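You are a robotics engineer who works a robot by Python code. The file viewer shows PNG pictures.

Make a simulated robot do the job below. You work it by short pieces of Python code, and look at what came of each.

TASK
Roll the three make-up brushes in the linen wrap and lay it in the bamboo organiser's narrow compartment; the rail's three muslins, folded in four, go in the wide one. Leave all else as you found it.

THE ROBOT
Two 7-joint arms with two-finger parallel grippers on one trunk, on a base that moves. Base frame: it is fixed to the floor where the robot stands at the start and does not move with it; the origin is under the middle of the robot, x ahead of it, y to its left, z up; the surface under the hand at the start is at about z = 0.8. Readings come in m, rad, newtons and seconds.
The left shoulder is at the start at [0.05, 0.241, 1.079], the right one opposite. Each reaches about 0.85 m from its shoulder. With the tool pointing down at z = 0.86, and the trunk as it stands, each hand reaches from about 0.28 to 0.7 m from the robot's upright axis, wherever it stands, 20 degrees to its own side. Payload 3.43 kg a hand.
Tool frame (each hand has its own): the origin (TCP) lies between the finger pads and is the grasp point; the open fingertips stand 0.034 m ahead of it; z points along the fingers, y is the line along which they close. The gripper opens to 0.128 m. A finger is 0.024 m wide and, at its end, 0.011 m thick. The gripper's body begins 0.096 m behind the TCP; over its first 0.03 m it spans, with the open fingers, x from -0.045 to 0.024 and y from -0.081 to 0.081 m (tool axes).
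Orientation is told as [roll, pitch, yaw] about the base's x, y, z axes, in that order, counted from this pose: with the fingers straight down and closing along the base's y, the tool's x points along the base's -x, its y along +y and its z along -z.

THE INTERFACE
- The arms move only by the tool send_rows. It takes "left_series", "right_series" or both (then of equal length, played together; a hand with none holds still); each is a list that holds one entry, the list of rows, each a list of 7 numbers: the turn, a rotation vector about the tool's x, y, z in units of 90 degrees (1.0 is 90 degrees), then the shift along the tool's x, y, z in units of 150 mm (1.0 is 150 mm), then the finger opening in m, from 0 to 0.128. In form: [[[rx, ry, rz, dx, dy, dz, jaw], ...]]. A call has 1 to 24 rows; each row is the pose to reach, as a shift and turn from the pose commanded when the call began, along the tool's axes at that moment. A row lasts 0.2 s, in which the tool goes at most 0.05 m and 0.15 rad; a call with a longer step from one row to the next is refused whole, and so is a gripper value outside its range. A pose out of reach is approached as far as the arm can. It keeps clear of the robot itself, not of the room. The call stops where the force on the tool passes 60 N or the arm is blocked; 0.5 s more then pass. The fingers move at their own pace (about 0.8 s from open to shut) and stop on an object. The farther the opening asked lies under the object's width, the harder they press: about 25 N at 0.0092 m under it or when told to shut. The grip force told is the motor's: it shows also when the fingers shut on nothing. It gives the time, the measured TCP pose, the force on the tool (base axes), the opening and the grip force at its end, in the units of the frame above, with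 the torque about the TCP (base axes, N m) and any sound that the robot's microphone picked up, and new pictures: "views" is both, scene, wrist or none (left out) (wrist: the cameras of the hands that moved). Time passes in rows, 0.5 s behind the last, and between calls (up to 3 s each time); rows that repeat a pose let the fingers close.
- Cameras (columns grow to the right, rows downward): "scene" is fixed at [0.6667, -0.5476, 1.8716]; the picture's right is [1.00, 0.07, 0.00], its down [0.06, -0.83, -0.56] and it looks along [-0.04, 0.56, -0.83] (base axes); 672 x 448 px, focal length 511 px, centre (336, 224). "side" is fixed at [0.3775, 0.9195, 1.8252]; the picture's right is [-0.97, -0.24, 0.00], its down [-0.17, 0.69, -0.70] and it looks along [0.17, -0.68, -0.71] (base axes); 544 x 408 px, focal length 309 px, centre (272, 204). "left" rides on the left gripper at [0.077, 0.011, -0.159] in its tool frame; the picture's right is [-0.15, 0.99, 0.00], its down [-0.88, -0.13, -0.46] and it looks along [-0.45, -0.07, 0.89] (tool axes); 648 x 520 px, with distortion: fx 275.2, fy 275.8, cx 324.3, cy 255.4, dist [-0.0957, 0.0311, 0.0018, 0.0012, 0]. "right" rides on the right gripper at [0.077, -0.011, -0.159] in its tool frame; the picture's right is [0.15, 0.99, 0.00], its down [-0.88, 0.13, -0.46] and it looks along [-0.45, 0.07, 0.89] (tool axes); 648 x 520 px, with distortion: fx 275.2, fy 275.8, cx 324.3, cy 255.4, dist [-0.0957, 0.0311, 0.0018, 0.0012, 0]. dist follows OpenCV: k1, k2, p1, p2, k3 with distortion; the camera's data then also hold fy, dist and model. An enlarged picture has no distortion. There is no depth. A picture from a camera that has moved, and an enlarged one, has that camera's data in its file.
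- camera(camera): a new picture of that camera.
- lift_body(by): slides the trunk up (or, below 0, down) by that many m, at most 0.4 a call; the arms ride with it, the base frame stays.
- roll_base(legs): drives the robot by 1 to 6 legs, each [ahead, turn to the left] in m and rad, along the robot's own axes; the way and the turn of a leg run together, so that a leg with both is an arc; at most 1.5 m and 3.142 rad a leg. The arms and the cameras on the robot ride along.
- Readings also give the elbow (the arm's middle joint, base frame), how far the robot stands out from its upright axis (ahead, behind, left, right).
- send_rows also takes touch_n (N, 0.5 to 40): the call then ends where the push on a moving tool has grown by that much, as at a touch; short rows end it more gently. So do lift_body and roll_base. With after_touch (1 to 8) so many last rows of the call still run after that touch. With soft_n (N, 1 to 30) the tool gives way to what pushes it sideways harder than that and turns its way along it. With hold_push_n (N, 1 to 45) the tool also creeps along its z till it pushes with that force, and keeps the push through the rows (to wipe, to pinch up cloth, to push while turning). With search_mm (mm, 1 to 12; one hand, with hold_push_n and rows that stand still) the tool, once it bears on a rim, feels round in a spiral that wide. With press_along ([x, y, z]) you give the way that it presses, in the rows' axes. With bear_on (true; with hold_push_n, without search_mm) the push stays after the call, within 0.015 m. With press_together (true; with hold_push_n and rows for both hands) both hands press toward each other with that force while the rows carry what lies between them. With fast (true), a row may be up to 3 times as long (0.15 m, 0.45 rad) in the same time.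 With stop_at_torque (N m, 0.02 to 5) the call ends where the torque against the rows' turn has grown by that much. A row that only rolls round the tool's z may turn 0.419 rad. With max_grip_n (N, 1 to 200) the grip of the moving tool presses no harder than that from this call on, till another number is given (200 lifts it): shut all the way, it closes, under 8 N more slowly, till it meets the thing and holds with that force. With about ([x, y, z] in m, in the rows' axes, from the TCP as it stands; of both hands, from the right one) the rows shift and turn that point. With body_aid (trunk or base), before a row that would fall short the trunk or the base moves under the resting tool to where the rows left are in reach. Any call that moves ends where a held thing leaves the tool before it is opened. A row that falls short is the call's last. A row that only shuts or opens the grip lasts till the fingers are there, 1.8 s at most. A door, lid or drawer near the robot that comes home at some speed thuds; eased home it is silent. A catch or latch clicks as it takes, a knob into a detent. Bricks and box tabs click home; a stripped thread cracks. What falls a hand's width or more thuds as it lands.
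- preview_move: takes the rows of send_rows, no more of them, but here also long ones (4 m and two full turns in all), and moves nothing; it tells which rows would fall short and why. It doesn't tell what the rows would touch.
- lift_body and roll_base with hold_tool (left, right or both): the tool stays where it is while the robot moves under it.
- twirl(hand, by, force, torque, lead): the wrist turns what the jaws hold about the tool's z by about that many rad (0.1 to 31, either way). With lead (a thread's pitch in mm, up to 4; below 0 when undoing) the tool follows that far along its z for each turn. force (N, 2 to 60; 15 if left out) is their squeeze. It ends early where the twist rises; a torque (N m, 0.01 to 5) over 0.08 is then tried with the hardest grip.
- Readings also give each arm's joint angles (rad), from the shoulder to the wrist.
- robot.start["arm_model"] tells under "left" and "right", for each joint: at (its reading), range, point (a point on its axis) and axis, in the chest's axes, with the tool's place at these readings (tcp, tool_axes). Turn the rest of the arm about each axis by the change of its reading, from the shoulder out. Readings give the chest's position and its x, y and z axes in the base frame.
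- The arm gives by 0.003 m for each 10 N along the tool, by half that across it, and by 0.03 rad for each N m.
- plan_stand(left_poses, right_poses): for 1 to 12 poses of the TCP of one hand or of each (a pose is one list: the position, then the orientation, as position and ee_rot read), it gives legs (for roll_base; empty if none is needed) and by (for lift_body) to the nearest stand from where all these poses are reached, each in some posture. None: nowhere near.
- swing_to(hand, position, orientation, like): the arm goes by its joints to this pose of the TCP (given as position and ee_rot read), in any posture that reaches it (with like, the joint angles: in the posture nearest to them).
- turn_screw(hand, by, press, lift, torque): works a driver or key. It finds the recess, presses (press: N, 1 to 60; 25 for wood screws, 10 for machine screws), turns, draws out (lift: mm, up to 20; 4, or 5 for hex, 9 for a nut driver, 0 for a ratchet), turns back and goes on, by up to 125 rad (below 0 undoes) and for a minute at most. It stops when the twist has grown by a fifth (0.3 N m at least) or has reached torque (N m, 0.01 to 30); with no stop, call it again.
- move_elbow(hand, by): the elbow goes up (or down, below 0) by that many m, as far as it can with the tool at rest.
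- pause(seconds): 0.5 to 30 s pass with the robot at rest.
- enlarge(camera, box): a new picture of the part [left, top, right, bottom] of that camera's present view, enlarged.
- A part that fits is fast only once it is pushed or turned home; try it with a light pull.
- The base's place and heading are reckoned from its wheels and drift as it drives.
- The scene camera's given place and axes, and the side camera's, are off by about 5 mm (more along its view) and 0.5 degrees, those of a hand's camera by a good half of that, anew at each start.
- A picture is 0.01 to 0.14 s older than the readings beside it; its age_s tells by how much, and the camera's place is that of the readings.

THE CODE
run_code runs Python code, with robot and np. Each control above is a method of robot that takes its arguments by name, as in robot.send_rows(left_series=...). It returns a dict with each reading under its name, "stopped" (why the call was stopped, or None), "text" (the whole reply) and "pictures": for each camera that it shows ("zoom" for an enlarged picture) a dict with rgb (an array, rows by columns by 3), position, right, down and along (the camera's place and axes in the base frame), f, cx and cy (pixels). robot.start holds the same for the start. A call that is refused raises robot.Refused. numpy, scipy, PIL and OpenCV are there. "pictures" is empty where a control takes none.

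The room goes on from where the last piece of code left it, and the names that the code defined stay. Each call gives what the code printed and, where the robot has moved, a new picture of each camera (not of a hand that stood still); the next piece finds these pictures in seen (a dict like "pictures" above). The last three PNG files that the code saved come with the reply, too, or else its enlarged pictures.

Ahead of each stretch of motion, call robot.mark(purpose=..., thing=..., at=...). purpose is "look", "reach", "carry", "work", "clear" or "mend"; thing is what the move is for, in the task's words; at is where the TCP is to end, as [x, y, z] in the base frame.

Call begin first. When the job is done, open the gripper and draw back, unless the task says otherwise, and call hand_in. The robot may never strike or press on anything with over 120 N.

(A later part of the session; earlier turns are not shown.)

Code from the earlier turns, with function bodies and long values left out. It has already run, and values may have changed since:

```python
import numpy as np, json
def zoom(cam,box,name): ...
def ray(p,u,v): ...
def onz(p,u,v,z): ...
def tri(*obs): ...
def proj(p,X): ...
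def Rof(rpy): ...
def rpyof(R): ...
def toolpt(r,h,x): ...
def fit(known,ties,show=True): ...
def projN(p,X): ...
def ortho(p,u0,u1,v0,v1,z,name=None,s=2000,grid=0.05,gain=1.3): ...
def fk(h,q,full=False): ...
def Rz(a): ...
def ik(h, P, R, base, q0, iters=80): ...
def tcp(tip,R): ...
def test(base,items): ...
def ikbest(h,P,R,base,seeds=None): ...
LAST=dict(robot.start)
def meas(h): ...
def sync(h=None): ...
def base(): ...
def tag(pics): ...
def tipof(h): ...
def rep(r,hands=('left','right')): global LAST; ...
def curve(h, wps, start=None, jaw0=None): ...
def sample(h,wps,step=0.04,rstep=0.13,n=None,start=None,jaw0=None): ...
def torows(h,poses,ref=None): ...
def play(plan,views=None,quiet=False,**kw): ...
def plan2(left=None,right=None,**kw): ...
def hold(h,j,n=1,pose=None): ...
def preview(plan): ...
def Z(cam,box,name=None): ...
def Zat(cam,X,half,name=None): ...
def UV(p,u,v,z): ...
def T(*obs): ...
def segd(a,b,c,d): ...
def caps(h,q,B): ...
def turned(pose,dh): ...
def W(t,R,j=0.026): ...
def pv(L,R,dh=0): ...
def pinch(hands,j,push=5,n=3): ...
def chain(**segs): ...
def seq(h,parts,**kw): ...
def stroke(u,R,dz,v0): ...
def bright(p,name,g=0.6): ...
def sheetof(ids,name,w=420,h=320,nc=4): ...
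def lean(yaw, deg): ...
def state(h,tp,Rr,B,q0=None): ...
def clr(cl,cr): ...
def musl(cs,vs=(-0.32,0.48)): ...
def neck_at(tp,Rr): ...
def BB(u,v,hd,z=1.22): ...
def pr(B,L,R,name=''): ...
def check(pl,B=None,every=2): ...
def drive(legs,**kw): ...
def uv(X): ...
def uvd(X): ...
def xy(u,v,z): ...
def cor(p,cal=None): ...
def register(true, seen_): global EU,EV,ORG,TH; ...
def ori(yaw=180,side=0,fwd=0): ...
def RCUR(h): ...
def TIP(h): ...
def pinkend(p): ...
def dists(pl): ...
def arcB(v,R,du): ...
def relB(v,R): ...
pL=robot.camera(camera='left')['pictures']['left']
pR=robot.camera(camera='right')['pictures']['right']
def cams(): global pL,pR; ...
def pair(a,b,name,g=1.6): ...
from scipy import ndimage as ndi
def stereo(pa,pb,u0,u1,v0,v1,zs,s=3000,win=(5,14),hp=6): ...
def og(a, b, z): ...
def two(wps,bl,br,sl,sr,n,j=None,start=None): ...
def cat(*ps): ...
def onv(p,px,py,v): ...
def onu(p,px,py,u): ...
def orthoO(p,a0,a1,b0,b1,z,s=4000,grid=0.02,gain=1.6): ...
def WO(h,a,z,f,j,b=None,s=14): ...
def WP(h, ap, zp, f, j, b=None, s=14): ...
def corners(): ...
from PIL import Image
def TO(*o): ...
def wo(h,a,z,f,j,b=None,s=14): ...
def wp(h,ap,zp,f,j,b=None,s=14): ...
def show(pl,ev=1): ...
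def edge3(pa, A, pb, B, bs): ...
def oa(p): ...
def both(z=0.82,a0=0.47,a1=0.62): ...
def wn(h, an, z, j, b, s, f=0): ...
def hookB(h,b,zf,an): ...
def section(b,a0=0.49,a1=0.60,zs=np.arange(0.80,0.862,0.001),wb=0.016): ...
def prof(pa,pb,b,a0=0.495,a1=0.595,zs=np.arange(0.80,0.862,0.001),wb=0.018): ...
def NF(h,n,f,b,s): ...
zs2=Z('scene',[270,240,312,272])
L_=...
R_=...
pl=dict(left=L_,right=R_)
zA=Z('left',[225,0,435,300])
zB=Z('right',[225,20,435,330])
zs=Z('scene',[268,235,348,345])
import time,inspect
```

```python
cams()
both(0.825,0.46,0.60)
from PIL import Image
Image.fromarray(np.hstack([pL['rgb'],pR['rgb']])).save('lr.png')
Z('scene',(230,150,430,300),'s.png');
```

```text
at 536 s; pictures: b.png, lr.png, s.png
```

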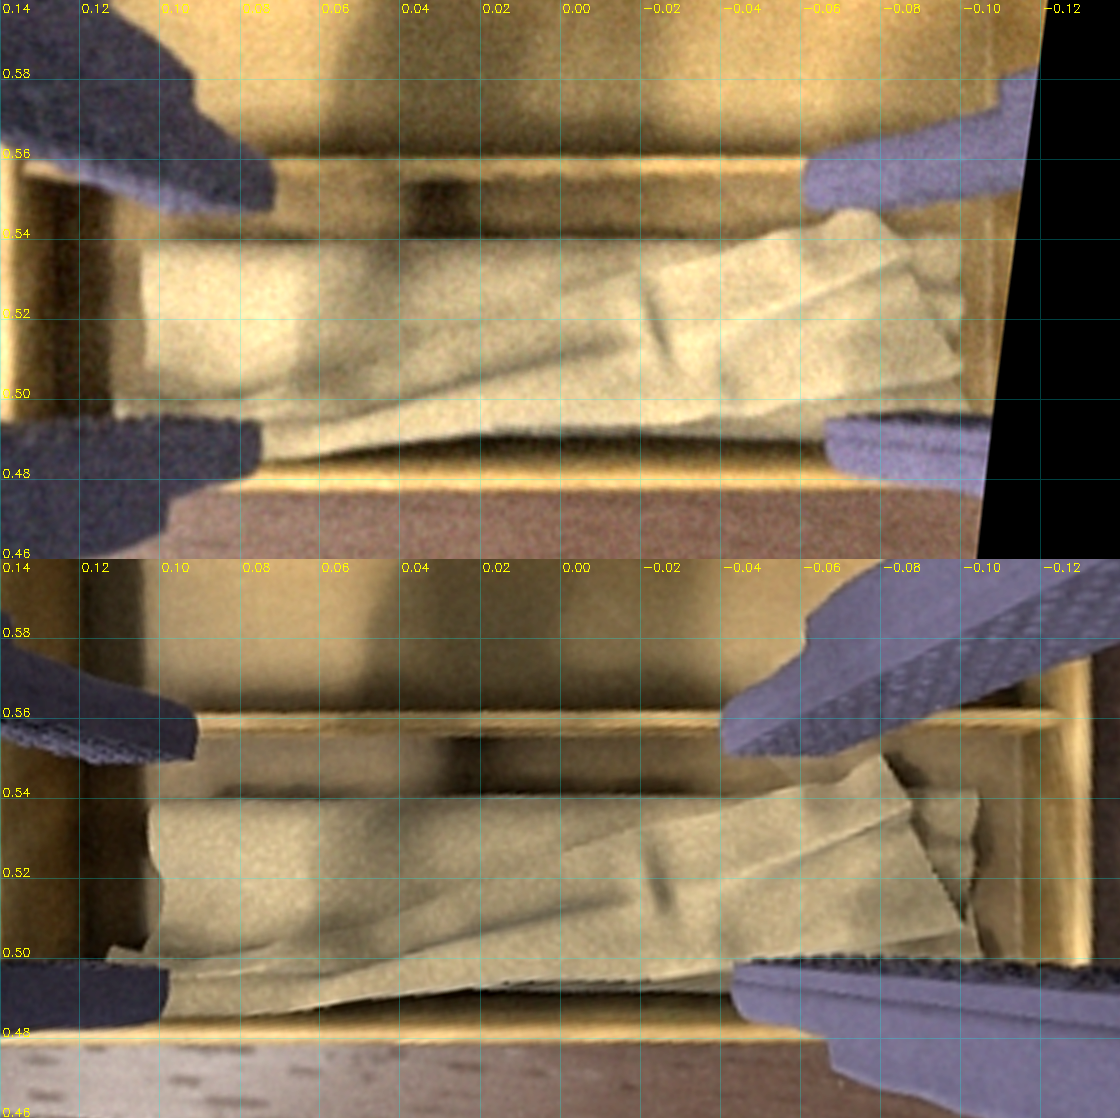

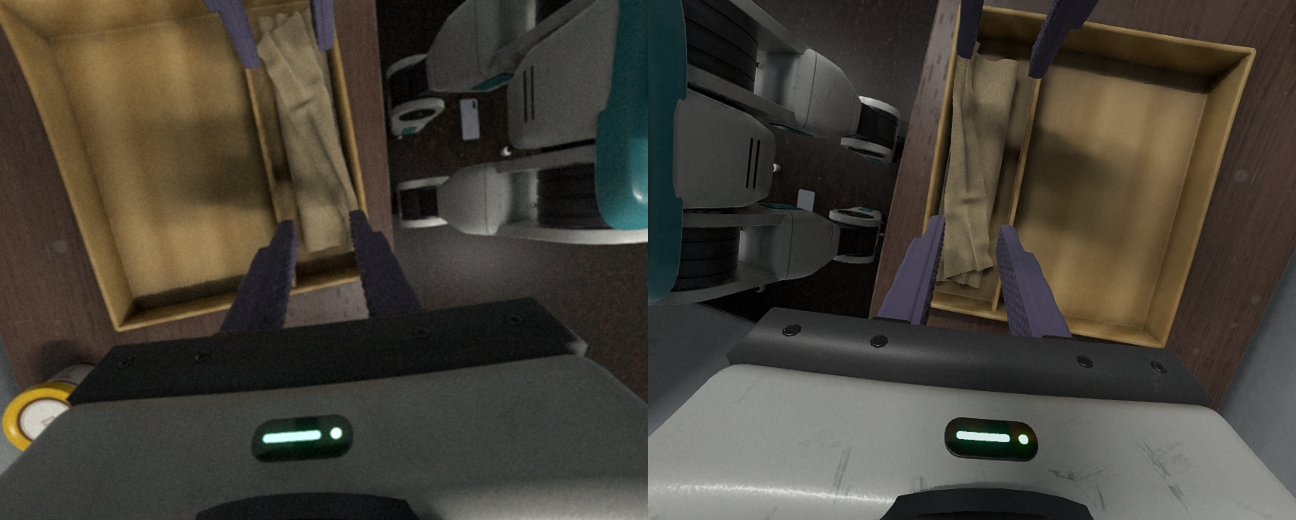

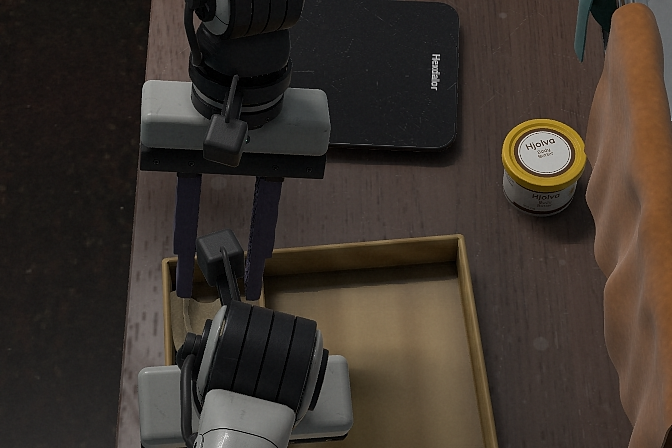

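```python
z1=Z('left',(225,0,385,130));z2=Z('left',(240,130,400,290));z3=Z('right',(270,170,410,310));z4=Z('right',(280,30,420,170))
def brt(p,g=2.0): return np.clip(p['rgb'].astype(float)*g,0,255).astype(np.uint8)
def tile(ps,name,g=2.0):
    H=max(p['rgb'].shape[0] for p in ps)
    ims=[np.pad(brt(p,g),((0,H-p['rgb'].shape[0]),(0,4),(0,0))) for p in ps]
    Image.fromarray(np.hstack(ims)).save(name)
tile([z1,z3],'e1.png');tile([z2,z4],'e2.png')
for b in (0.07,0.04,0.0,-0.03,-0.06,-0.08):
    print(b,prof(pL,pR,b,0.48,0.56,wb=0.01))
print([p['rgb'].shape for p in (z1,z2,z3,z4)])
```

```text
0.07 0.480:0.815(0.2) 0.485:0.858(0.3) 0.490:0.811(0.3) 0.495:0.805(0.2) 0.500:0.800(0.4) 0.505:0.830(0.4) 0.510:0.813(0.3) 0.515:0.817(0.4) 0.520:0.816(0.3) 0.525:0.857(0.3) 0.530:0.823(0.4) 0.535:0.821(0.3) 0.540:0.859(0.3) 0.545:0.836(0.3) 0.550:0.821(0.3) 0.555:0.837(0.2)
0.04 0.480:0.812(0.3) 0.485:0.840(0.3) 0.490:0.855(0.2) 0.495:0.851(0.5) 0.500:0.832(0.5) 0.505:0.832(0.4) 0.510:0.850(0.3) 0.515:0.841(0.3) 0.520:0.805(0.4) 0.525:0.819(0.3) 0.530:0.820(0.3) 0.535:0.820(0.5) 0.540:0.804(0.4) 0.545:0.843(0.4) 0.550:0.802(0.4) 0.555:0.802(0.4)
0.0 0.480:0.815(0.7) 0.485:0.821(0.7) 0.490:0.851(0.7) 0.495:0.858(0.6) 0.500:0.839(0.5) 0.505:0.830(0.6) 0.510:0.815(0.6) 0.515:0.812(0.7) 0.520:0.807(0.7) 0.525:0.853(0.6) 0.530:0.819(0.7) 0.535:0.853(0.6) 0.540:0.861(0.7) 0.545:0.841(0.8) 0.550:0.842(0.7) 0.555:0.804(0.9)
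-0.03 0.480:0.809(0.4) 0.485:0.821(0.3) 0.490:0.842(0.2) 0.495:0.833(0.3) 0.500:0.810(0.2) 0.505:0.825(0.3) 0.510:0.824(0.3) 0.515:0.823(0.8) 0.520:0.823(0.7) 0.525:0.822(0.6) 0.530:0.820(0.4) 0.535:0.839(0.3) 0.540:0.828(0.3) 0.545:0.806(0.3) 0.550:0.814(0.3) 0.555:0.822(0.4)
-0.06 0.480:0.834(0.3) 0.485:0.825(0.3) 0.490:0.837(0.3) 0.495:0.849(0.2) 0.500:0.827(0.5) 0.505:0.850(0.4) 0.510:0.800(0.3) 0.515:0.858(0.3) 0.520:0.802(0.2) 0.525:0.833(0.6) 0.530:0.832(0.5) 0.535:0.823(0.3) 0.540:0.823(0.6) 0.545:0.856(0.3) 0.550:0.851(0.2) 0.555:0.833(0.2)
-0.08 0.480:0.856(0.5) 0.485:0.831(0.3) 0.490:0.854(0.3) 0.495:0.816(0.3) 0.500:0.856(0.2) 0.505:0.857(0.3) 0.510:0.807(0.3) 0.515:0.820(0.6) 0.520:0.861(0.4) 0.525:0.847(0.3) 0.530:0.848(0.5) 0.535:0.854(0.4) 0.540:0.815(0.5) 0.545:0.813(0.7) 0.550:0.850(0.3) 0.555:0.846(0.4)
[(520, 648, 3), (520, 648, 3), (520, 648, 3), (520, 648, 3)]
at 536 s; pictures: e1.png, e2.png
```

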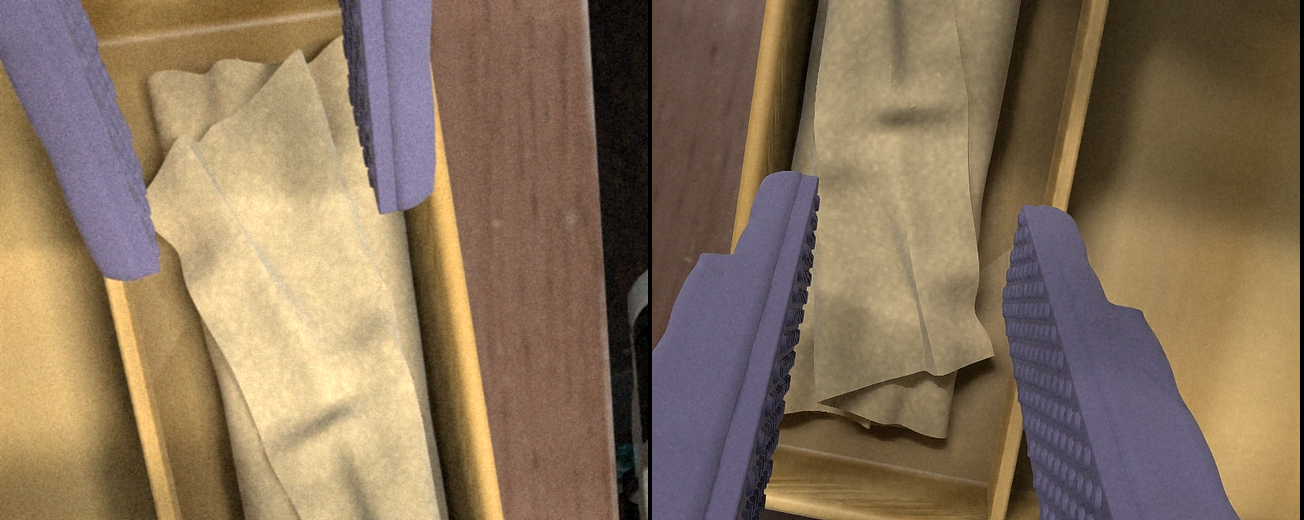

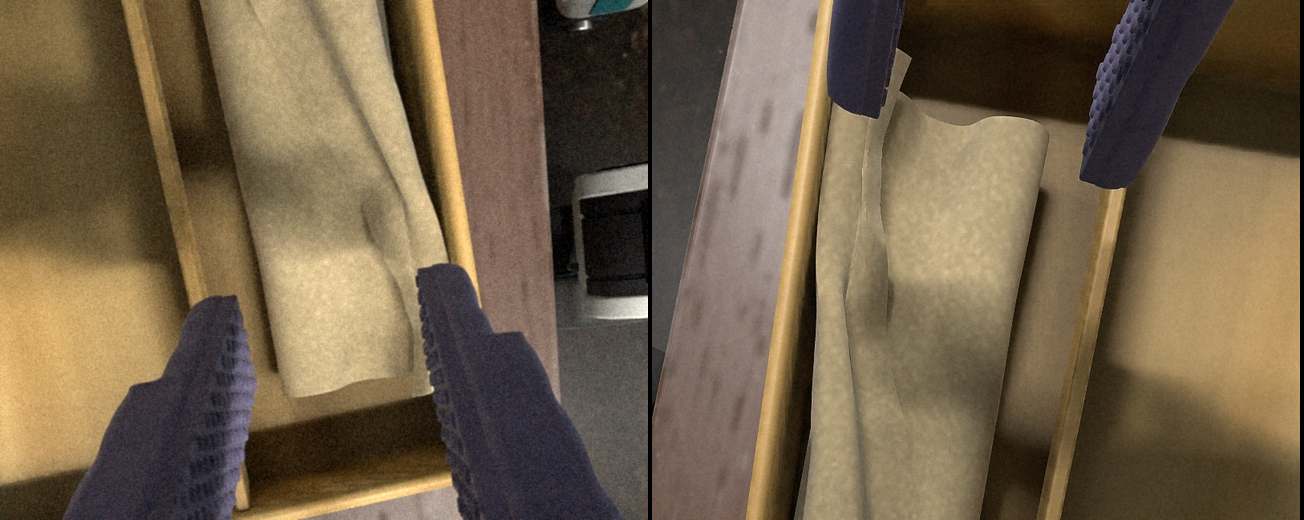

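```python
print('corner',TO((z1,147,190),(z3,341,357)))
print('crease end',TO((z1,192,137),(z3,279,372)))
print('fold end',TO((z1,303,50),(z3,167,403)))
print('roll far end',TO((z1,150,73),(z3,293,437)))
print('left corner',TO((z2,430,392),(z4,258,57)))
print(LAST['text'][:1500])
im=np.vstack([orthoO(pL,0.46,0.58,-0.14,0.14,0.837,gain=1.9),orthoO(pR,0.46,0.58,-0.14,0.14,0.837,gain=1.7)]);Image.fromarray(im).save('b.png')
```

```text
corner (array([ 0.5493, -0.0815,  0.8191]), array([0.002, 0.002]))
crease end (array([ 0.5354, -0.0877,  0.824 ]), array([0.0006, 0.0006]))
fold end (array([ 0.5073, -0.1016,  0.8238]), array([0.001, 0.001]))
roll far end (array([ 0.542 , -0.1068,  0.8153]), array([0.0009, 0.0009]))
left corner (array([0.5011, 0.1086, 0.8328]), array([0.0028, 0.0028]))
time: 536.2
left_position: [0.5211, 0.0668, 0.9071]
left_ee_rot: [0.157, 0.274, 1.742]
left_contact_force: [0.7, 0.3, 0.7]
left_wrist_torque: [-0.15, -0.04, -0.13]
left_gripper_width: 0.0403
left_gripper_force: 0.0
left_joint angles: [1.306, 0.846, -1.553, 2.011, -1.559, 1.285, -0.417]
left_elbow: [0.382, 0.385, 1.163]
right_position: [0.5468, -0.0816, 0.9057]
right_ee_rot: [-0.12, 0.288, -1.389]
right_contact_force: [0.0, -1.6, -1.2]
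right_wrist_torque: [0.3, 0.09, -0.26]
right_gripper_width: 0.0402
right_gripper_force: 0.0
right_joint angles: [1.333, 0.515, -1.585, 1.868, -1.607, 1.265, -0.323]
right_elbow: [0.541, -0.438, 1.155]
left joints allow a turn about the tool's z of: [2.443, -3.316]
right joints allow a turn about the tool's z of: [3.316, -2.618]
trunk travel left (down, up): [-0.392, 0.009]
robot x, y, heading: [0.1775, -0.1056, 0.121]
stands out: [0.46, 0.28, 0.52, 0.43]
chest position: [0.1764, -0.1035, 1.2205]
chest axes: [[0.9927, 0.1204, -0.0002], [-0.1204, 0.9927, -0.0001], [0.0002, 0.0001, 1.0]]
at 536 s; pictures: b.png
```

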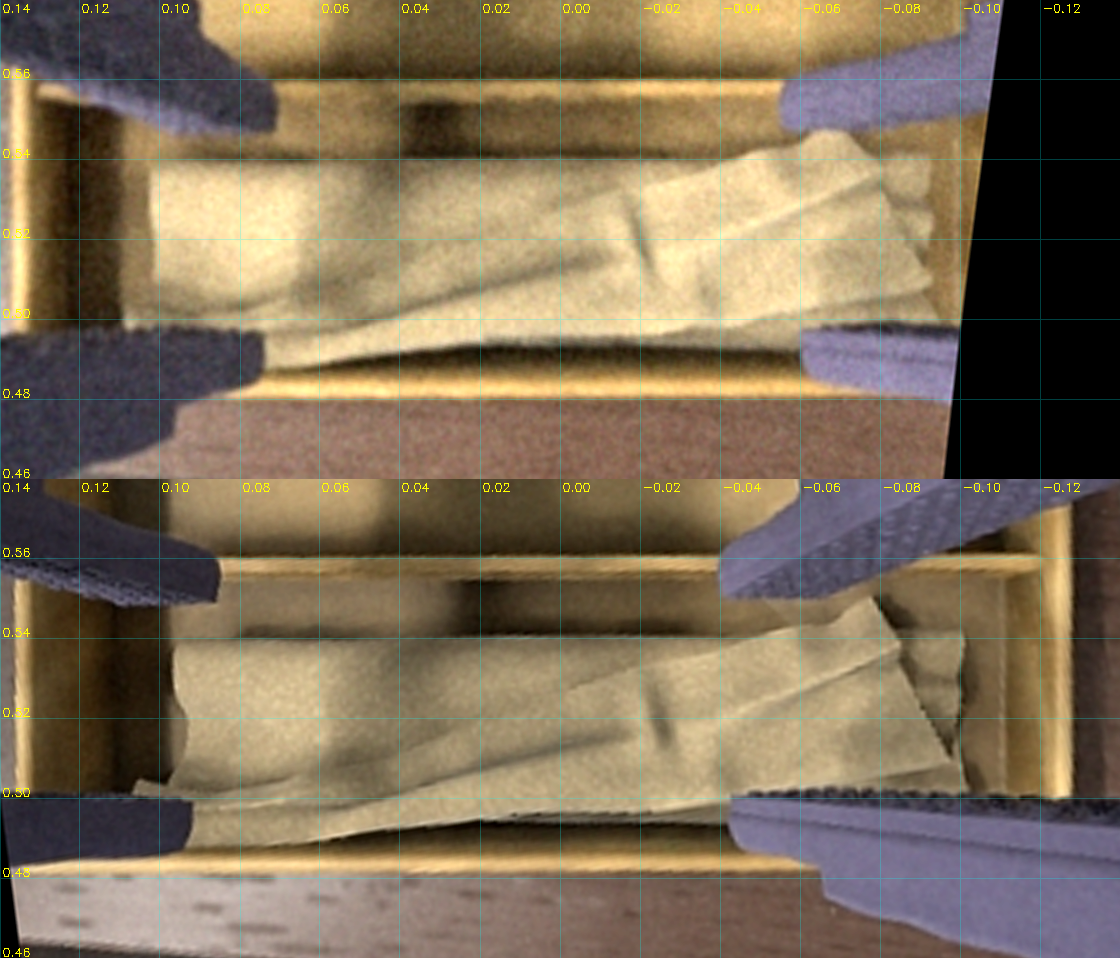

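```python
bb=-0.042
wr=[wp('right',0.540,0.845,8,0.070,bb,11),wp('right',0.5405,0.832,8,0.070,bb,10),wp('right',0.5425,0.824,8,0.070,bb,10),wp('right',0.5425,0.819,8,0.070,bb,10)]
pr=sample('right',wr,n=7)
pr+=[W(*wp('right',0.5415,0.819,8,0.069,-0.050,10)),W(*wp('right',0.5395,0.8215,7,0.067,-0.054,10)),W(*wp('right',0.5365,0.825,6,0.064,-0.055,10)),W(*wp('right',0.533,0.829,5,0.060,-0.055,10)),W(*wp('right',0.530,0.832,4,0.057,-0.055,10))]
pl={'right':pr,'left':sample('left',[wo('left',0.520,0.868,-4,0.04,0.097,19)],n=6)}
show(pl);check(pl)
for P,R,j in pr:
    t=P+0.034*R[:,2];print(np.round(oa(uv(t+R[:,1]*j/2)),4),np.round(oa(uv(t-R[:,1]*j/2)),4))
```

```text
right (0.523 -0.048 0.870|0.044) (0.515 -0.046 0.864|0.051) (0.510 -0.044 0.856|0.057) (0.507 -0.043 0.849|0.063) (0.505 -0.042 0.840|0.070) (0.507 -0.042 0.822|0.070) (0.508 -0.042 0.814|0.070) (0.507 -0.050 0.814|0.069) (0.506 -0.054 0.817|0.067) (0.505 -0.055 0.822|0.064) (0.503 -0.055 0.826|0.060) (0.502 -0.055 0.830|0.057)
left (0.527 0.084 0.873|0.040) (0.525 0.087 0.872|0.040) (0.524 0.090 0.871|0.040) (0.522 0.093 0.870|0.040) (0.521 0.096 0.869|0.040) (0.520 0.097 0.868|0.040)
N 12 clr 0.037 musl 0.130 0.132 err 0.000 0.000 margin 0.41 0.40 {'left': [1.19, 0.96, -1.47, 2.1, -1.65, 1.24, -0.43], 'right': [1.31, 0.47, -1.75, 2.07, -2.01, 1.27, 0.05]}
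[ 0.5446 -0.0476  0.8685] [ 0.5005 -0.0487  0.8718]
[ 0.5407 -0.0454  0.8631] [ 0.4902 -0.0459  0.8641]
[ 0.5385 -0.0438  0.8574] [ 0.4816 -0.0436  0.8553]
[ 0.5381 -0.043   0.8515] [ 0.4751 -0.042   0.8457]
[ 0.5398 -0.0429  0.8456] [ 0.4709 -0.0411  0.8353]
[ 0.542  -0.0429  0.827 ] [ 0.4728 -0.0411  0.8165]
[ 0.5424 -0.0429  0.8194] [ 0.4732 -0.0411  0.8089]
[ 0.5414 -0.0508  0.8194] [ 0.4732 -0.0492  0.809 ]
[ 0.5394 -0.0547  0.8219] [ 0.4731 -0.0533  0.813 ]
[ 0.5365 -0.0556  0.8254] [ 0.4729 -0.0544  0.8179]
[ 0.533  -0.0555  0.8294] [ 0.4733 -0.0545  0.8234]
[ 0.53   -0.0554  0.8324] [ 0.4732 -0.0546  0.8277]
at 536 s; pictures: none, as the robot has not moved
```

```python
robot.mark(purpose='work',thing='linen wrap',at=[float(x) for x in pr[-1][0]])
r=play(pl);cams()
z1=Z('left',(225,0,385,130));z3=Z('right',(250,170,430,315));tile([z1,z3],'e1.png')
print(oa(uv(TIP('right'))) if callable(TIP) else '')
```

```text
t 538.9 stopped None
  right tip [ 0.5049 -0.1292  0.8293] rot [  4.9   9.6 -79.9] F [2.2, -0.4, -2.2] w 0.0572 g 0.1 q [ 1.32  0.47 -1.76  2.08 -2.02  1.26  0.06]
  left tip [0.5107 0.0243 0.8681] rot [  5.3  18.6 100.1] F [0.5, -0.2, 0.3] w 0.0403 g 0.0 q [ 1.26  0.96 -1.56  2.11 -1.63  1.19 -0.42]
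   ["left joints allow a turn about the tool's z of: [2.443, -3.316]", "right joints allow a turn about the tool's z of: [3.491, -3.316]"]
(0.4828, -0.0986, 0.83)
at 539 s; pictures: scene, right, left, side, e1.png
```

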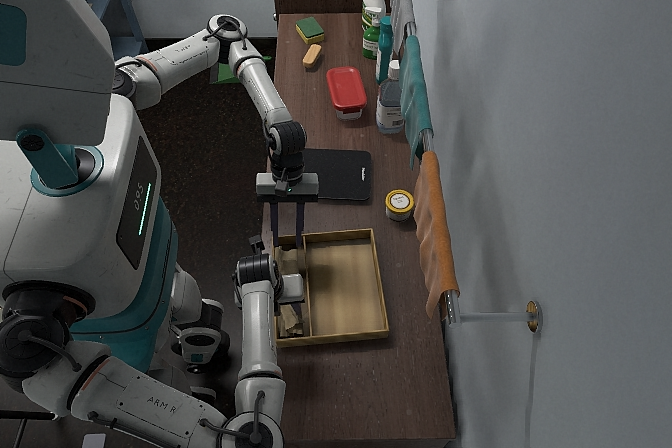

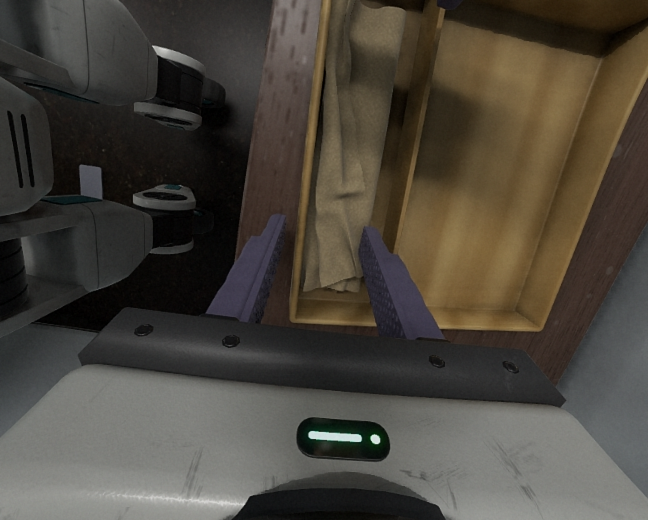

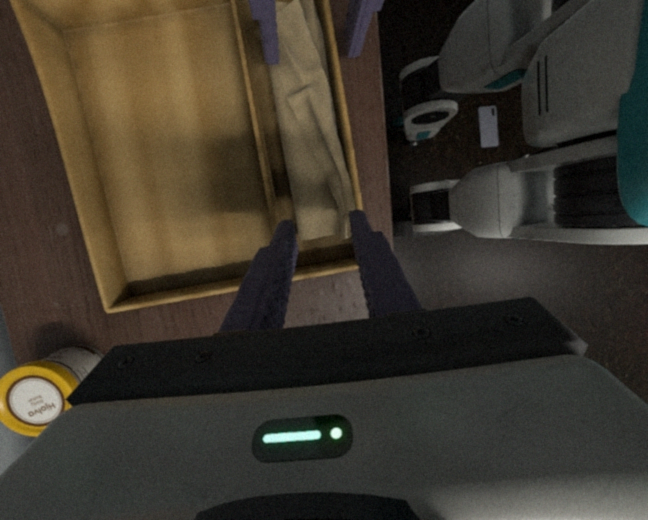

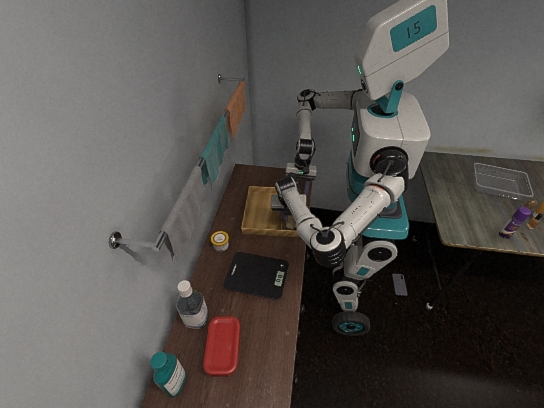

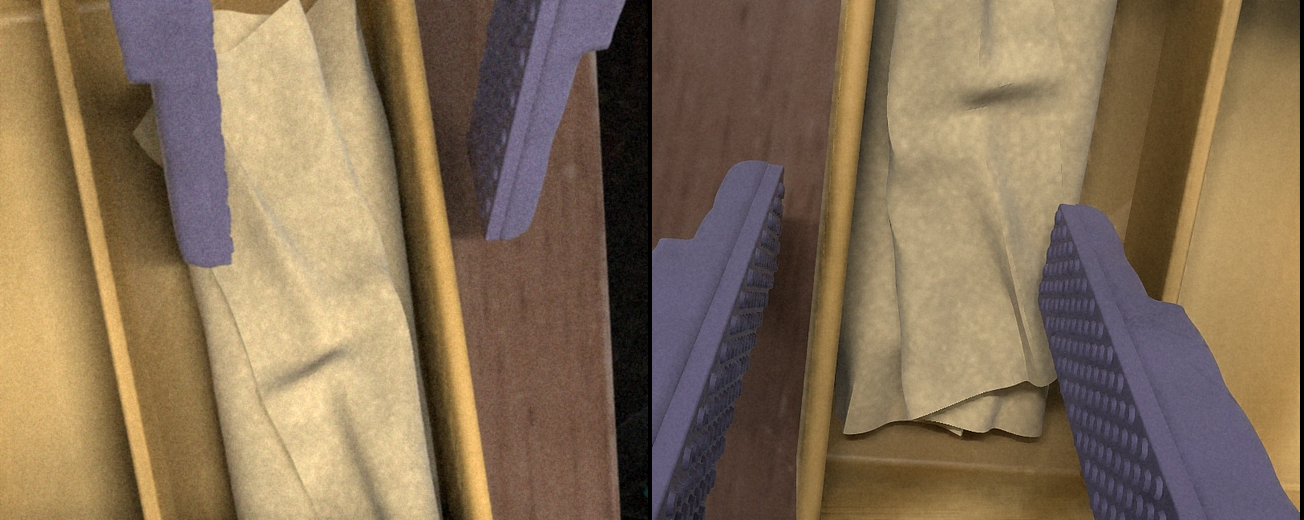

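```python
zl=Z('left',(235,40,375,152));zr=Z('right',(280,100,420,212));zl2=Z('left',(240,120,380,232));zr2=Z('right',(300,20,420,116))
tile([zl,zr],'e1.png');tile([zl2,zr2],'e2.png')
def dense(pa,pb,a0,a1,b0,b1,zs=np.arange(0.808,0.842,0.001),sg=7):
    sc=[]
    for z in zs:
        f=[]
        for p in (pa,pb):
            I=np.log(orthoO(p,a0,a1,b0,b1,z,s=3000,grid=9,gain=1.0).astype(float).mean(2)+3)
            I=ndi.gaussian_filter(I,1.5)-ndi.gaussian_filter(I,4);f.append(np.gradient(I,axis=1))
        g=lambda x:ndi.gaussian_filter(x,(sg,sg*2))
        sc.append(g(f[0]*f[1])/np.sqrt(g(f[0]**2)*g(f[1]**2)+1e-12))
    sc=np.array(sc);return zs[sc.argmax(0)],sc.max(0)
def ptab(pa,pb,a0,a1,b0,b1,**k):
    zz,c=dense(pa,pb,a0,a1,b0,b1,**k)
    cols=list(range(15,zz.shape[1]-10,30))
    print('      '+' '.join('%7.3f'%(b1-j/3000) for j in cols))
    for i in range(6,zz.shape[0],12):
        print('%.3f '%(a1-i/3000)+' '.join('%4.0f(%1.0f)'%(zz[i,j]*1000,min(9,c[i,j]*10)) for j in cols))
ptab(zl,zr,0.486,0.546,-0.06,0.03)
ptab(zl2,zr2,0.486,0.546,0.01,0.09)
```

```text
0.025   0.015   0.005  -0.005  -0.015  -0.025  -0.035  -0.045  -0.055
0.544  836(3)  834(2)  841(9)  841(9)  829(9)  812(1)  821(2)  812(1)  812(0)
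0.540  838(5)  833(1)  840(8)  841(9)  826(9)  840(1)  828(2)  808(1)  808(0)
0.536  838(3)  833(1)  837(7)  837(8)  808(6)  840(1)  809(2)  809(1)  809(0)
0.532  834(3)  840(2)  840(6)  828(7)  820(2)  841(0)  817(1)  808(1)  808(0)
0.528  814(3)  840(2)  819(6)  827(5)  819(1)  818(1)  808(1)  808(1)  808(0)
0.524  813(4)  813(1)  826(5)  834(5)  822(3)  820(2)  840(3)  808(2)  808(0)
0.520  837(3)  837(1)  819(5)  833(5)  822(5)  820(4)  841(4)  810(2)  810(0)
0.516  836(3)  837(2)  832(5)  811(5)  821(5)  820(6)  841(3)  811(2)  810(0)
0.512  836(2)  827(2)  840(6)  828(6)  822(4)  820(5)  825(2)  825(2)  808(0)
0.508  821(1)  829(2)  827(7)  828(8)  840(2)  822(2)  824(3)  824(3)  815(0)
0.504  829(3)  830(3)  827(6)  818(7)  836(2)  841(1)  824(1)  824(1)  825(0)
0.500  830(3)  818(2)  819(6)  818(6)  814(2)  808(1)  825(1)  825(1)  831(0)
0.496  830(2)  818(2)  829(6)  816(6)  812(2)  808(1)  830(1)  830(2)  808(0)
0.492  833(1)  818(3)  837(6)  825(8)  818(2)  809(1)  830(2)  830(2)  813(0)
0.488  834(1)  826(3)  832(6)  820(8)  818(2)  833(1)  813(3)  813(4)  813(1)
        0.085   0.075   0.065   0.055   0.045   0.035   0.025   0.015
0.544  826(3)  835(1)  834(2)  824(2)  840(1)  831(3)  831(2)  831(0)
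0.540  826(2)  819(1)  812(2)  822(2)  815(1)  815(3)  831(1)  831(0)
0.536  818(2)  824(1)  831(2)  823(2)  823(1)  823(3)  823(1)  831(0)
0.532  812(3)  813(3)  831(2)  823(2)  836(1)  814(3)  838(1)  838(0)
0.528  811(3)  819(2)  818(1)  835(2)  841(1)  814(3)  828(1)  828(0)
0.524  837(3)  821(1)  821(2)  840(3)  828(1)  816(2)  826(1)  826(0)
0.520  837(3)  819(1)  833(2)  816(2)  828(1)  833(2)  833(1)  841(0)
0.516  841(3)  817(1)  826(1)  818(2)  832(1)  822(2)  840(1)  840(0)
0.512  840(3)  824(2)  831(2)  818(2)  836(1)  841(1)  833(2)  833(0)
0.508  817(2)  817(2)  822(2)  816(2)  836(1)  814(2)  840(2)  840(0)
0.504  831(2)  819(2)  829(3)  827(1)  827(1)  812(2)  812(1)  839(0)
0.500  812(2)  828(1)  838(2)  833(1)  831(2)  812(1)  841(2)  841(1)
0.496  817(2)  808(1)  810(2)  833(3)  832(3)  813(1)  841(2)  840(0)
0.492  830(5)  830(4)  834(2)  833(5)  833(2)  830(1)  839(1)  839(0)
0.488  829(9)  829(7)  835(3)  833(5)  833(3)  817(2)  817(2)  838(1)
at 539 s; pictures: e1.png, e2.png
```

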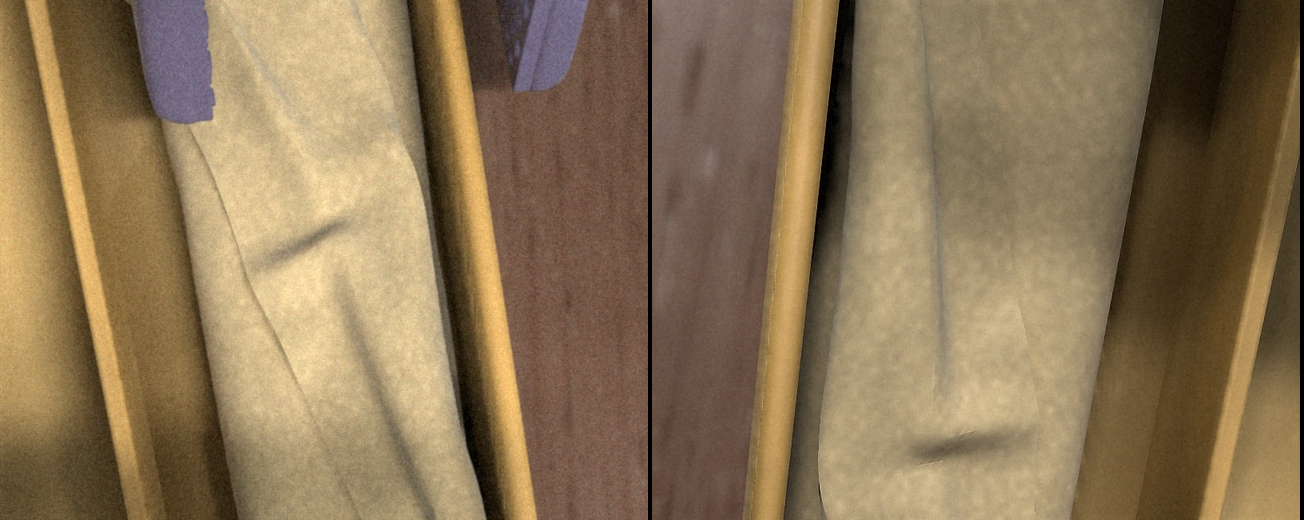

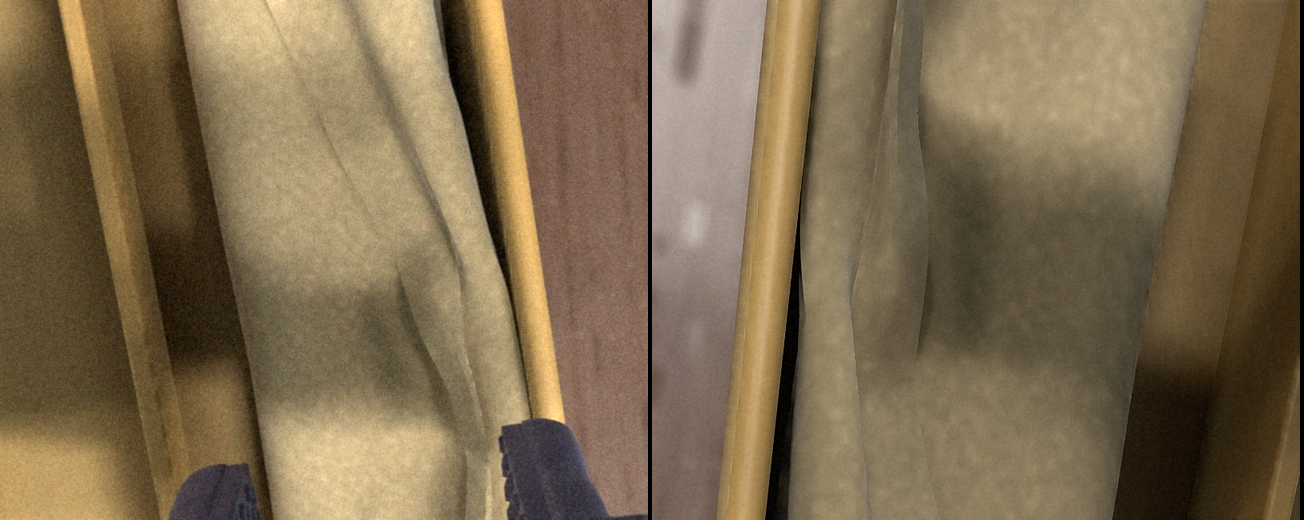

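```python
J=0.068;S=7
wr=[wp('right',0.537,0.831,4,0.064,-0.068,9),wp('right',0.5415,0.826,4,J,-0.075,S),wp('right',0.542,0.817,4,J,-0.076,S)]
pr=sample('right',wr,n=4)
for a,z,f in [(0.540,0.8125,3),(0.5378,0.8098,3),(0.5365,0.8105,3),(0.5355,0.8135,3),(0.5342,0.8175,2),(0.5315,0.8225,1),(0.528,0.827,0),(0.524,0.831,-1)]:
    pr.append(W(*wp('right',a,z,f,J,-0.076,S)))
pl={'right':pr};check(pl)
for P,R,j in pr:
    t=P+0.034*R[:,2];print(np.round(oa(uv(t+R[:,1]*j/2)),4),np.round(oa(uv(t-R[:,1]*j/2)),4))
robot.mark(purpose='work',thing='linen wrap',at=[float(x) for x in pr[-1][0]])
r=play(pl);cams()
z1=Z('left',(225,0,385,130));z3=Z('right',(260,150,440,295));tile([z1,z3],'e1.png')
```

```text
N 12 clr 0.071 musl 0.155 0.190 err 0.000 0.000 margin 0.41 0.44 {'left': [1.19, 0.96, -1.47, 2.1, -1.65, 1.24, -0.43], 'right': [1.33, 0.49, -1.74, 2.05, -1.88, 1.3, -0.03]}
[ 0.5335 -0.0624  0.8321] [ 0.4731 -0.0617  0.8272]
[ 0.5391 -0.0721  0.8298] [ 0.4736 -0.0714  0.8245]
[ 0.5419 -0.0761  0.8216] [ 0.4741 -0.0755  0.8162]
[ 0.542  -0.0763  0.8173] [ 0.4742 -0.0757  0.812 ]
[ 0.54   -0.0762  0.8128] [ 0.4721 -0.0758  0.8086]
[ 0.5378 -0.0762  0.8101] [ 0.4699 -0.0758  0.8059]
[ 0.5365 -0.0762  0.8108] [ 0.4686 -0.0758  0.8066]
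[ 0.5355 -0.0762  0.8138] [ 0.4676 -0.0758  0.8096]
[ 0.5342 -0.0762  0.8178] [ 0.4663 -0.0758  0.8148]
[ 0.5315 -0.0761  0.8228] [ 0.4635 -0.0759  0.821 ]
[ 0.528  -0.076   0.8273] [ 0.46   -0.076   0.8267]
[ 0.524  -0.0759  0.8313] [ 0.456  -0.0761  0.8319]
t 541.9 stopped None
  right tip [ 0.4956 -0.1511  0.8317] rot [ -0.6   7.1 -79.7] F [2.3, 0.2, -1.8] w 0.0679 g 0.4 q [ 1.34  0.49 -1.76  2.05 -1.87  1.29 -0.03]
   ["right joints allow a turn about the tool's z of: [3.491, -2.967]"]
at 542 s; pictures: scene, right, side, e1.png
```

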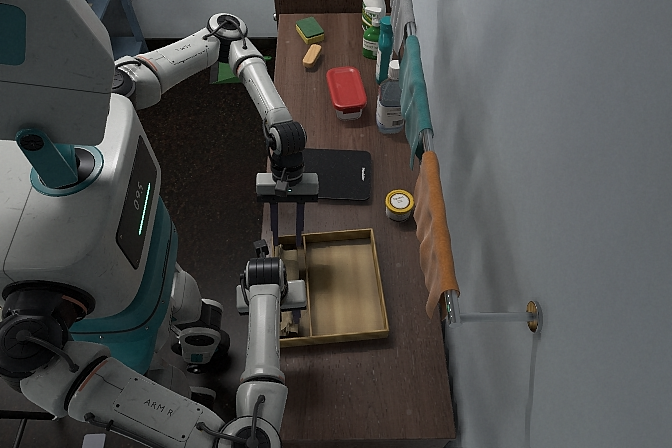

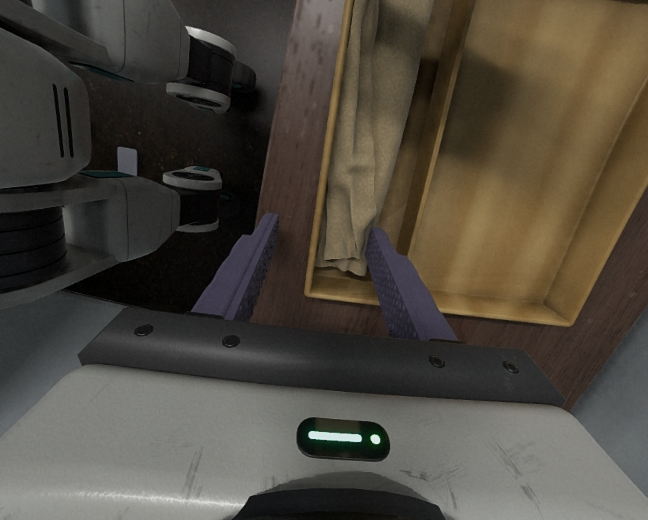

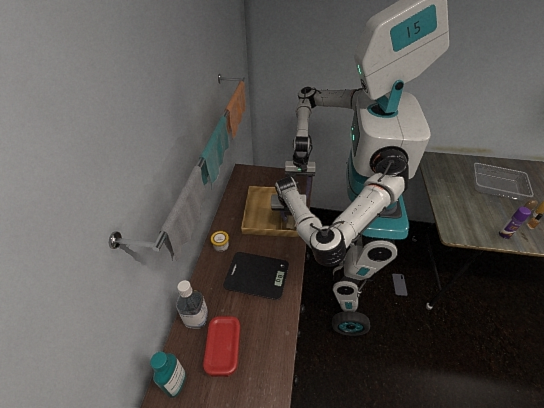

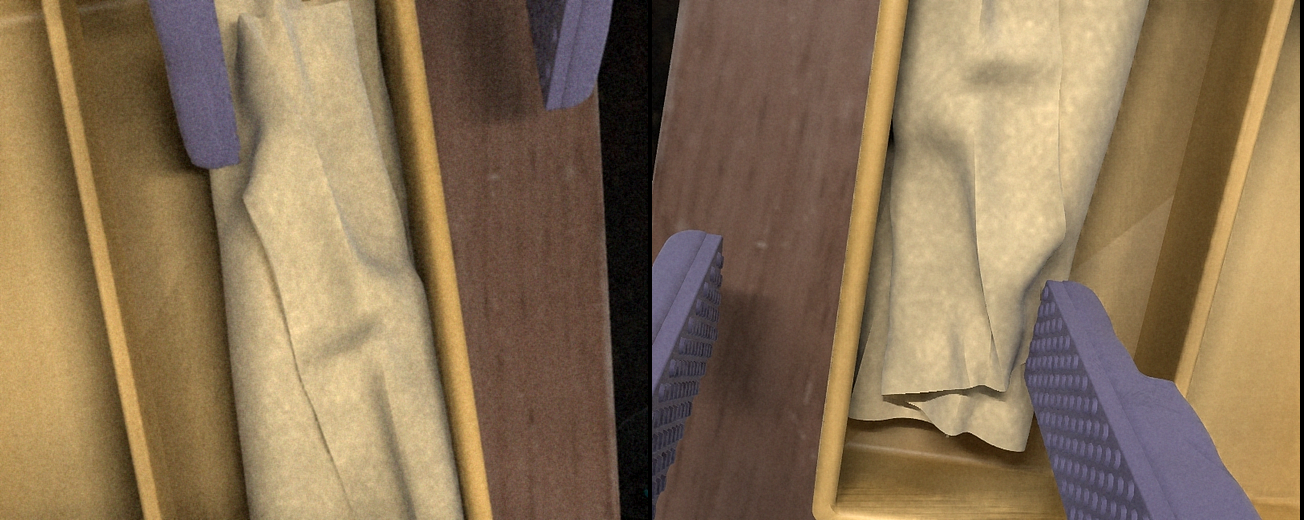

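```python
print('kink',TO((z1,245,203),(z3,414,230)))
print('crease end',TO((z1,240,15),(z3,353,391)))
print('fold end',TO((z1,350,3),(z3,231,394)))
print('dent',TO((z1,345,338),(z3,345,72)))
z5=Z('right',(320,190,410,262));z6=Z('left',(255,0,335,64));tile([z6,z5],'e1.png',2.2)
both(0.823,0.46,0.58)
```

```text
kink (array([ 0.525 , -0.0536,  0.8373]), array([0.0005, 0.0005]))
crease end (array([ 0.5193, -0.09  ,  0.8371]), array([0.0006, 0.0006]))
fold end (array([ 0.4941, -0.0996,  0.8229]), array([0.0008, 0.0008]))
dent (array([ 0.5069, -0.0259,  0.8309]), array([0.0005, 0.0005]))
at 542 s; pictures: e1.png, b.png
```

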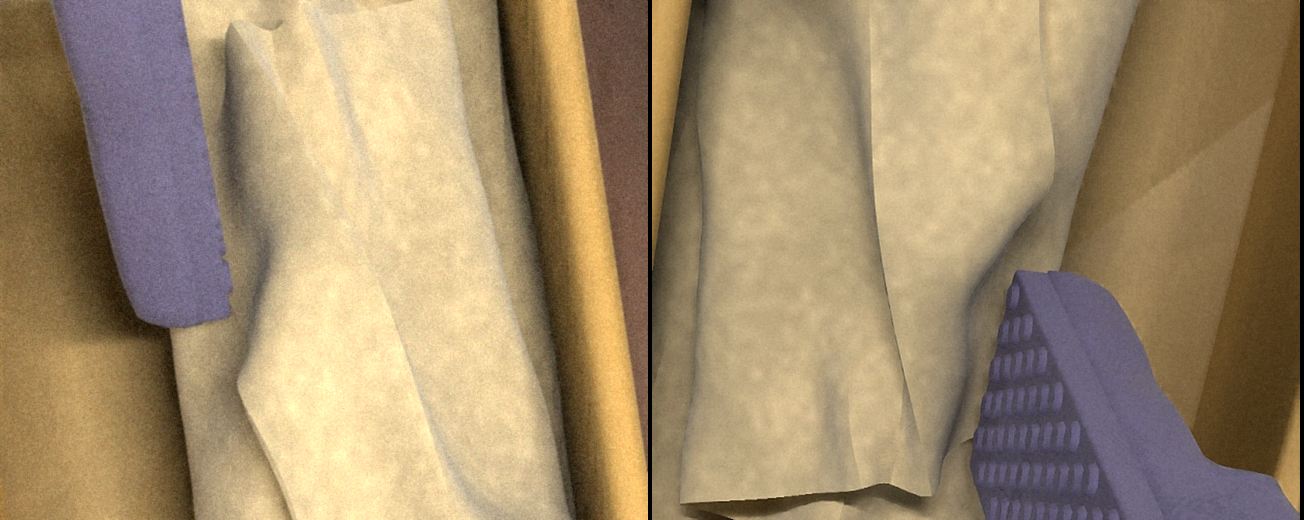

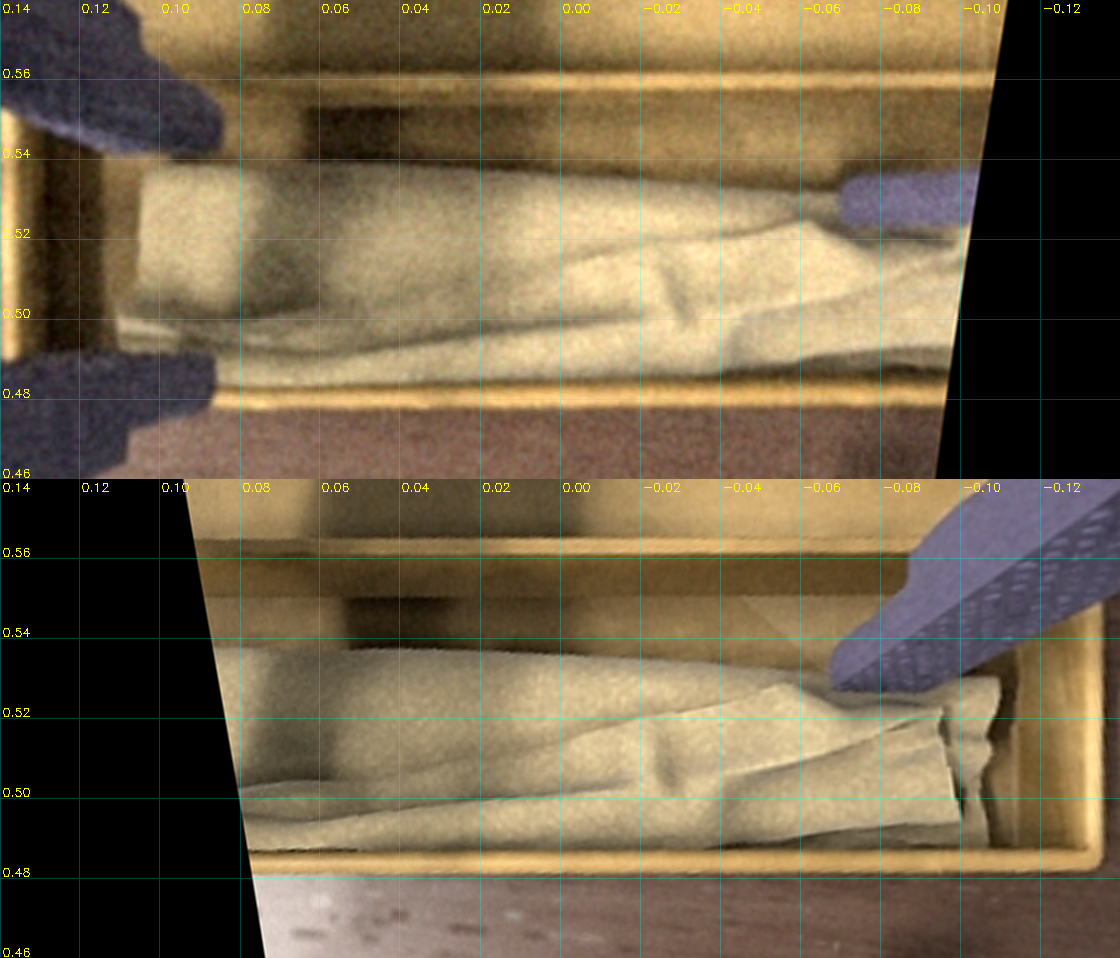

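```python
S=9
wr=[wp('right',0.529,0.8305,-10,0.064,-0.062,S),wp('right',0.528,0.8295,-20,0.058,-0.040,S)]
pr=sample('right',wr,n=4)
for a,z,f,j in [(0.522,0.8295,-21,0.054),(0.516,0.8305,-21,0.050),(0.510,0.8325,-21,0.046),(0.504,0.834,-19,0.042),(0.498,0.834,-14,0.037),(0.493,0.833,-8,0.032),(0.4905,0.832,-4,0.028)]:
    pr.append(W(*wp('right',a,z,f,j,-0.040,S)))
pl={'right':pr};check(pl)
for P,R,j in pr:
    t=P+0.034*R[:,2];print(np.round(oa(uv(t+R[:,1]*j/2)),4),np.round(oa(uv(t-R[:,1]*j/2)),4))
robot.mark(purpose='work',thing='linen wrap',at=[float(x) for x in pr[-1][0]])
r=play(pl);cams()
z1=Z('left',(225,0,425,160));z3=Z('right',(240,130,440,290));tile([z1,z3],'e1.png');both(0.825,0.46,0.58)
```

```text
N 11 clr 0.039 musl 0.155 0.104 err 0.000 0.000 margin 0.41 0.51 {'left': [1.19, 0.96, -1.47, 2.1, -1.65, 1.24, -0.43], 'right': [1.32, 0.41, -1.74, 2.0, -1.83, 1.27, -0.0]}
[ 0.5271 -0.0701  0.8313] [ 0.461  -0.0709  0.8362]
[ 0.5291 -0.0588  0.8309] [ 0.4668 -0.0608  0.8422]
[ 0.5286 -0.0447  0.8303] [ 0.4716 -0.0477  0.8471]
[ 0.5281 -0.0383  0.83  ] [ 0.4734 -0.0417  0.8488]
[ 0.5221 -0.0384  0.83  ] [ 0.4715 -0.0416  0.8484]
[ 0.5161 -0.0385  0.8309] [ 0.4692 -0.0415  0.848 ]
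[ 0.5101 -0.0386  0.8329] [ 0.4669 -0.0414  0.8486]
[ 0.5041 -0.0389  0.8344] [ 0.4642 -0.0411  0.8473]
[ 0.4981 -0.0393  0.8343] [ 0.462  -0.0407  0.8427]
[ 0.493  -0.0397  0.8332] [ 0.4613 -0.0403  0.8372]
[ 0.4905 -0.0399  0.8322] [ 0.4626 -0.0401  0.8338]
t 544.9 stopped None
  right tip [ 0.4785 -0.1156  0.8328] rot [ -3.2   9.  -79.7] F [0.7, -1.0, -1.5] w 0.028 g 0.0 q [ 1.33  0.4  -1.75  2.   -1.83  1.27 -0.  ]
   ["right joints allow a turn about the tool's z of: [3.316, -2.967]"]
at 545 s; pictures: scene, right, side, e1.png, b.png
```

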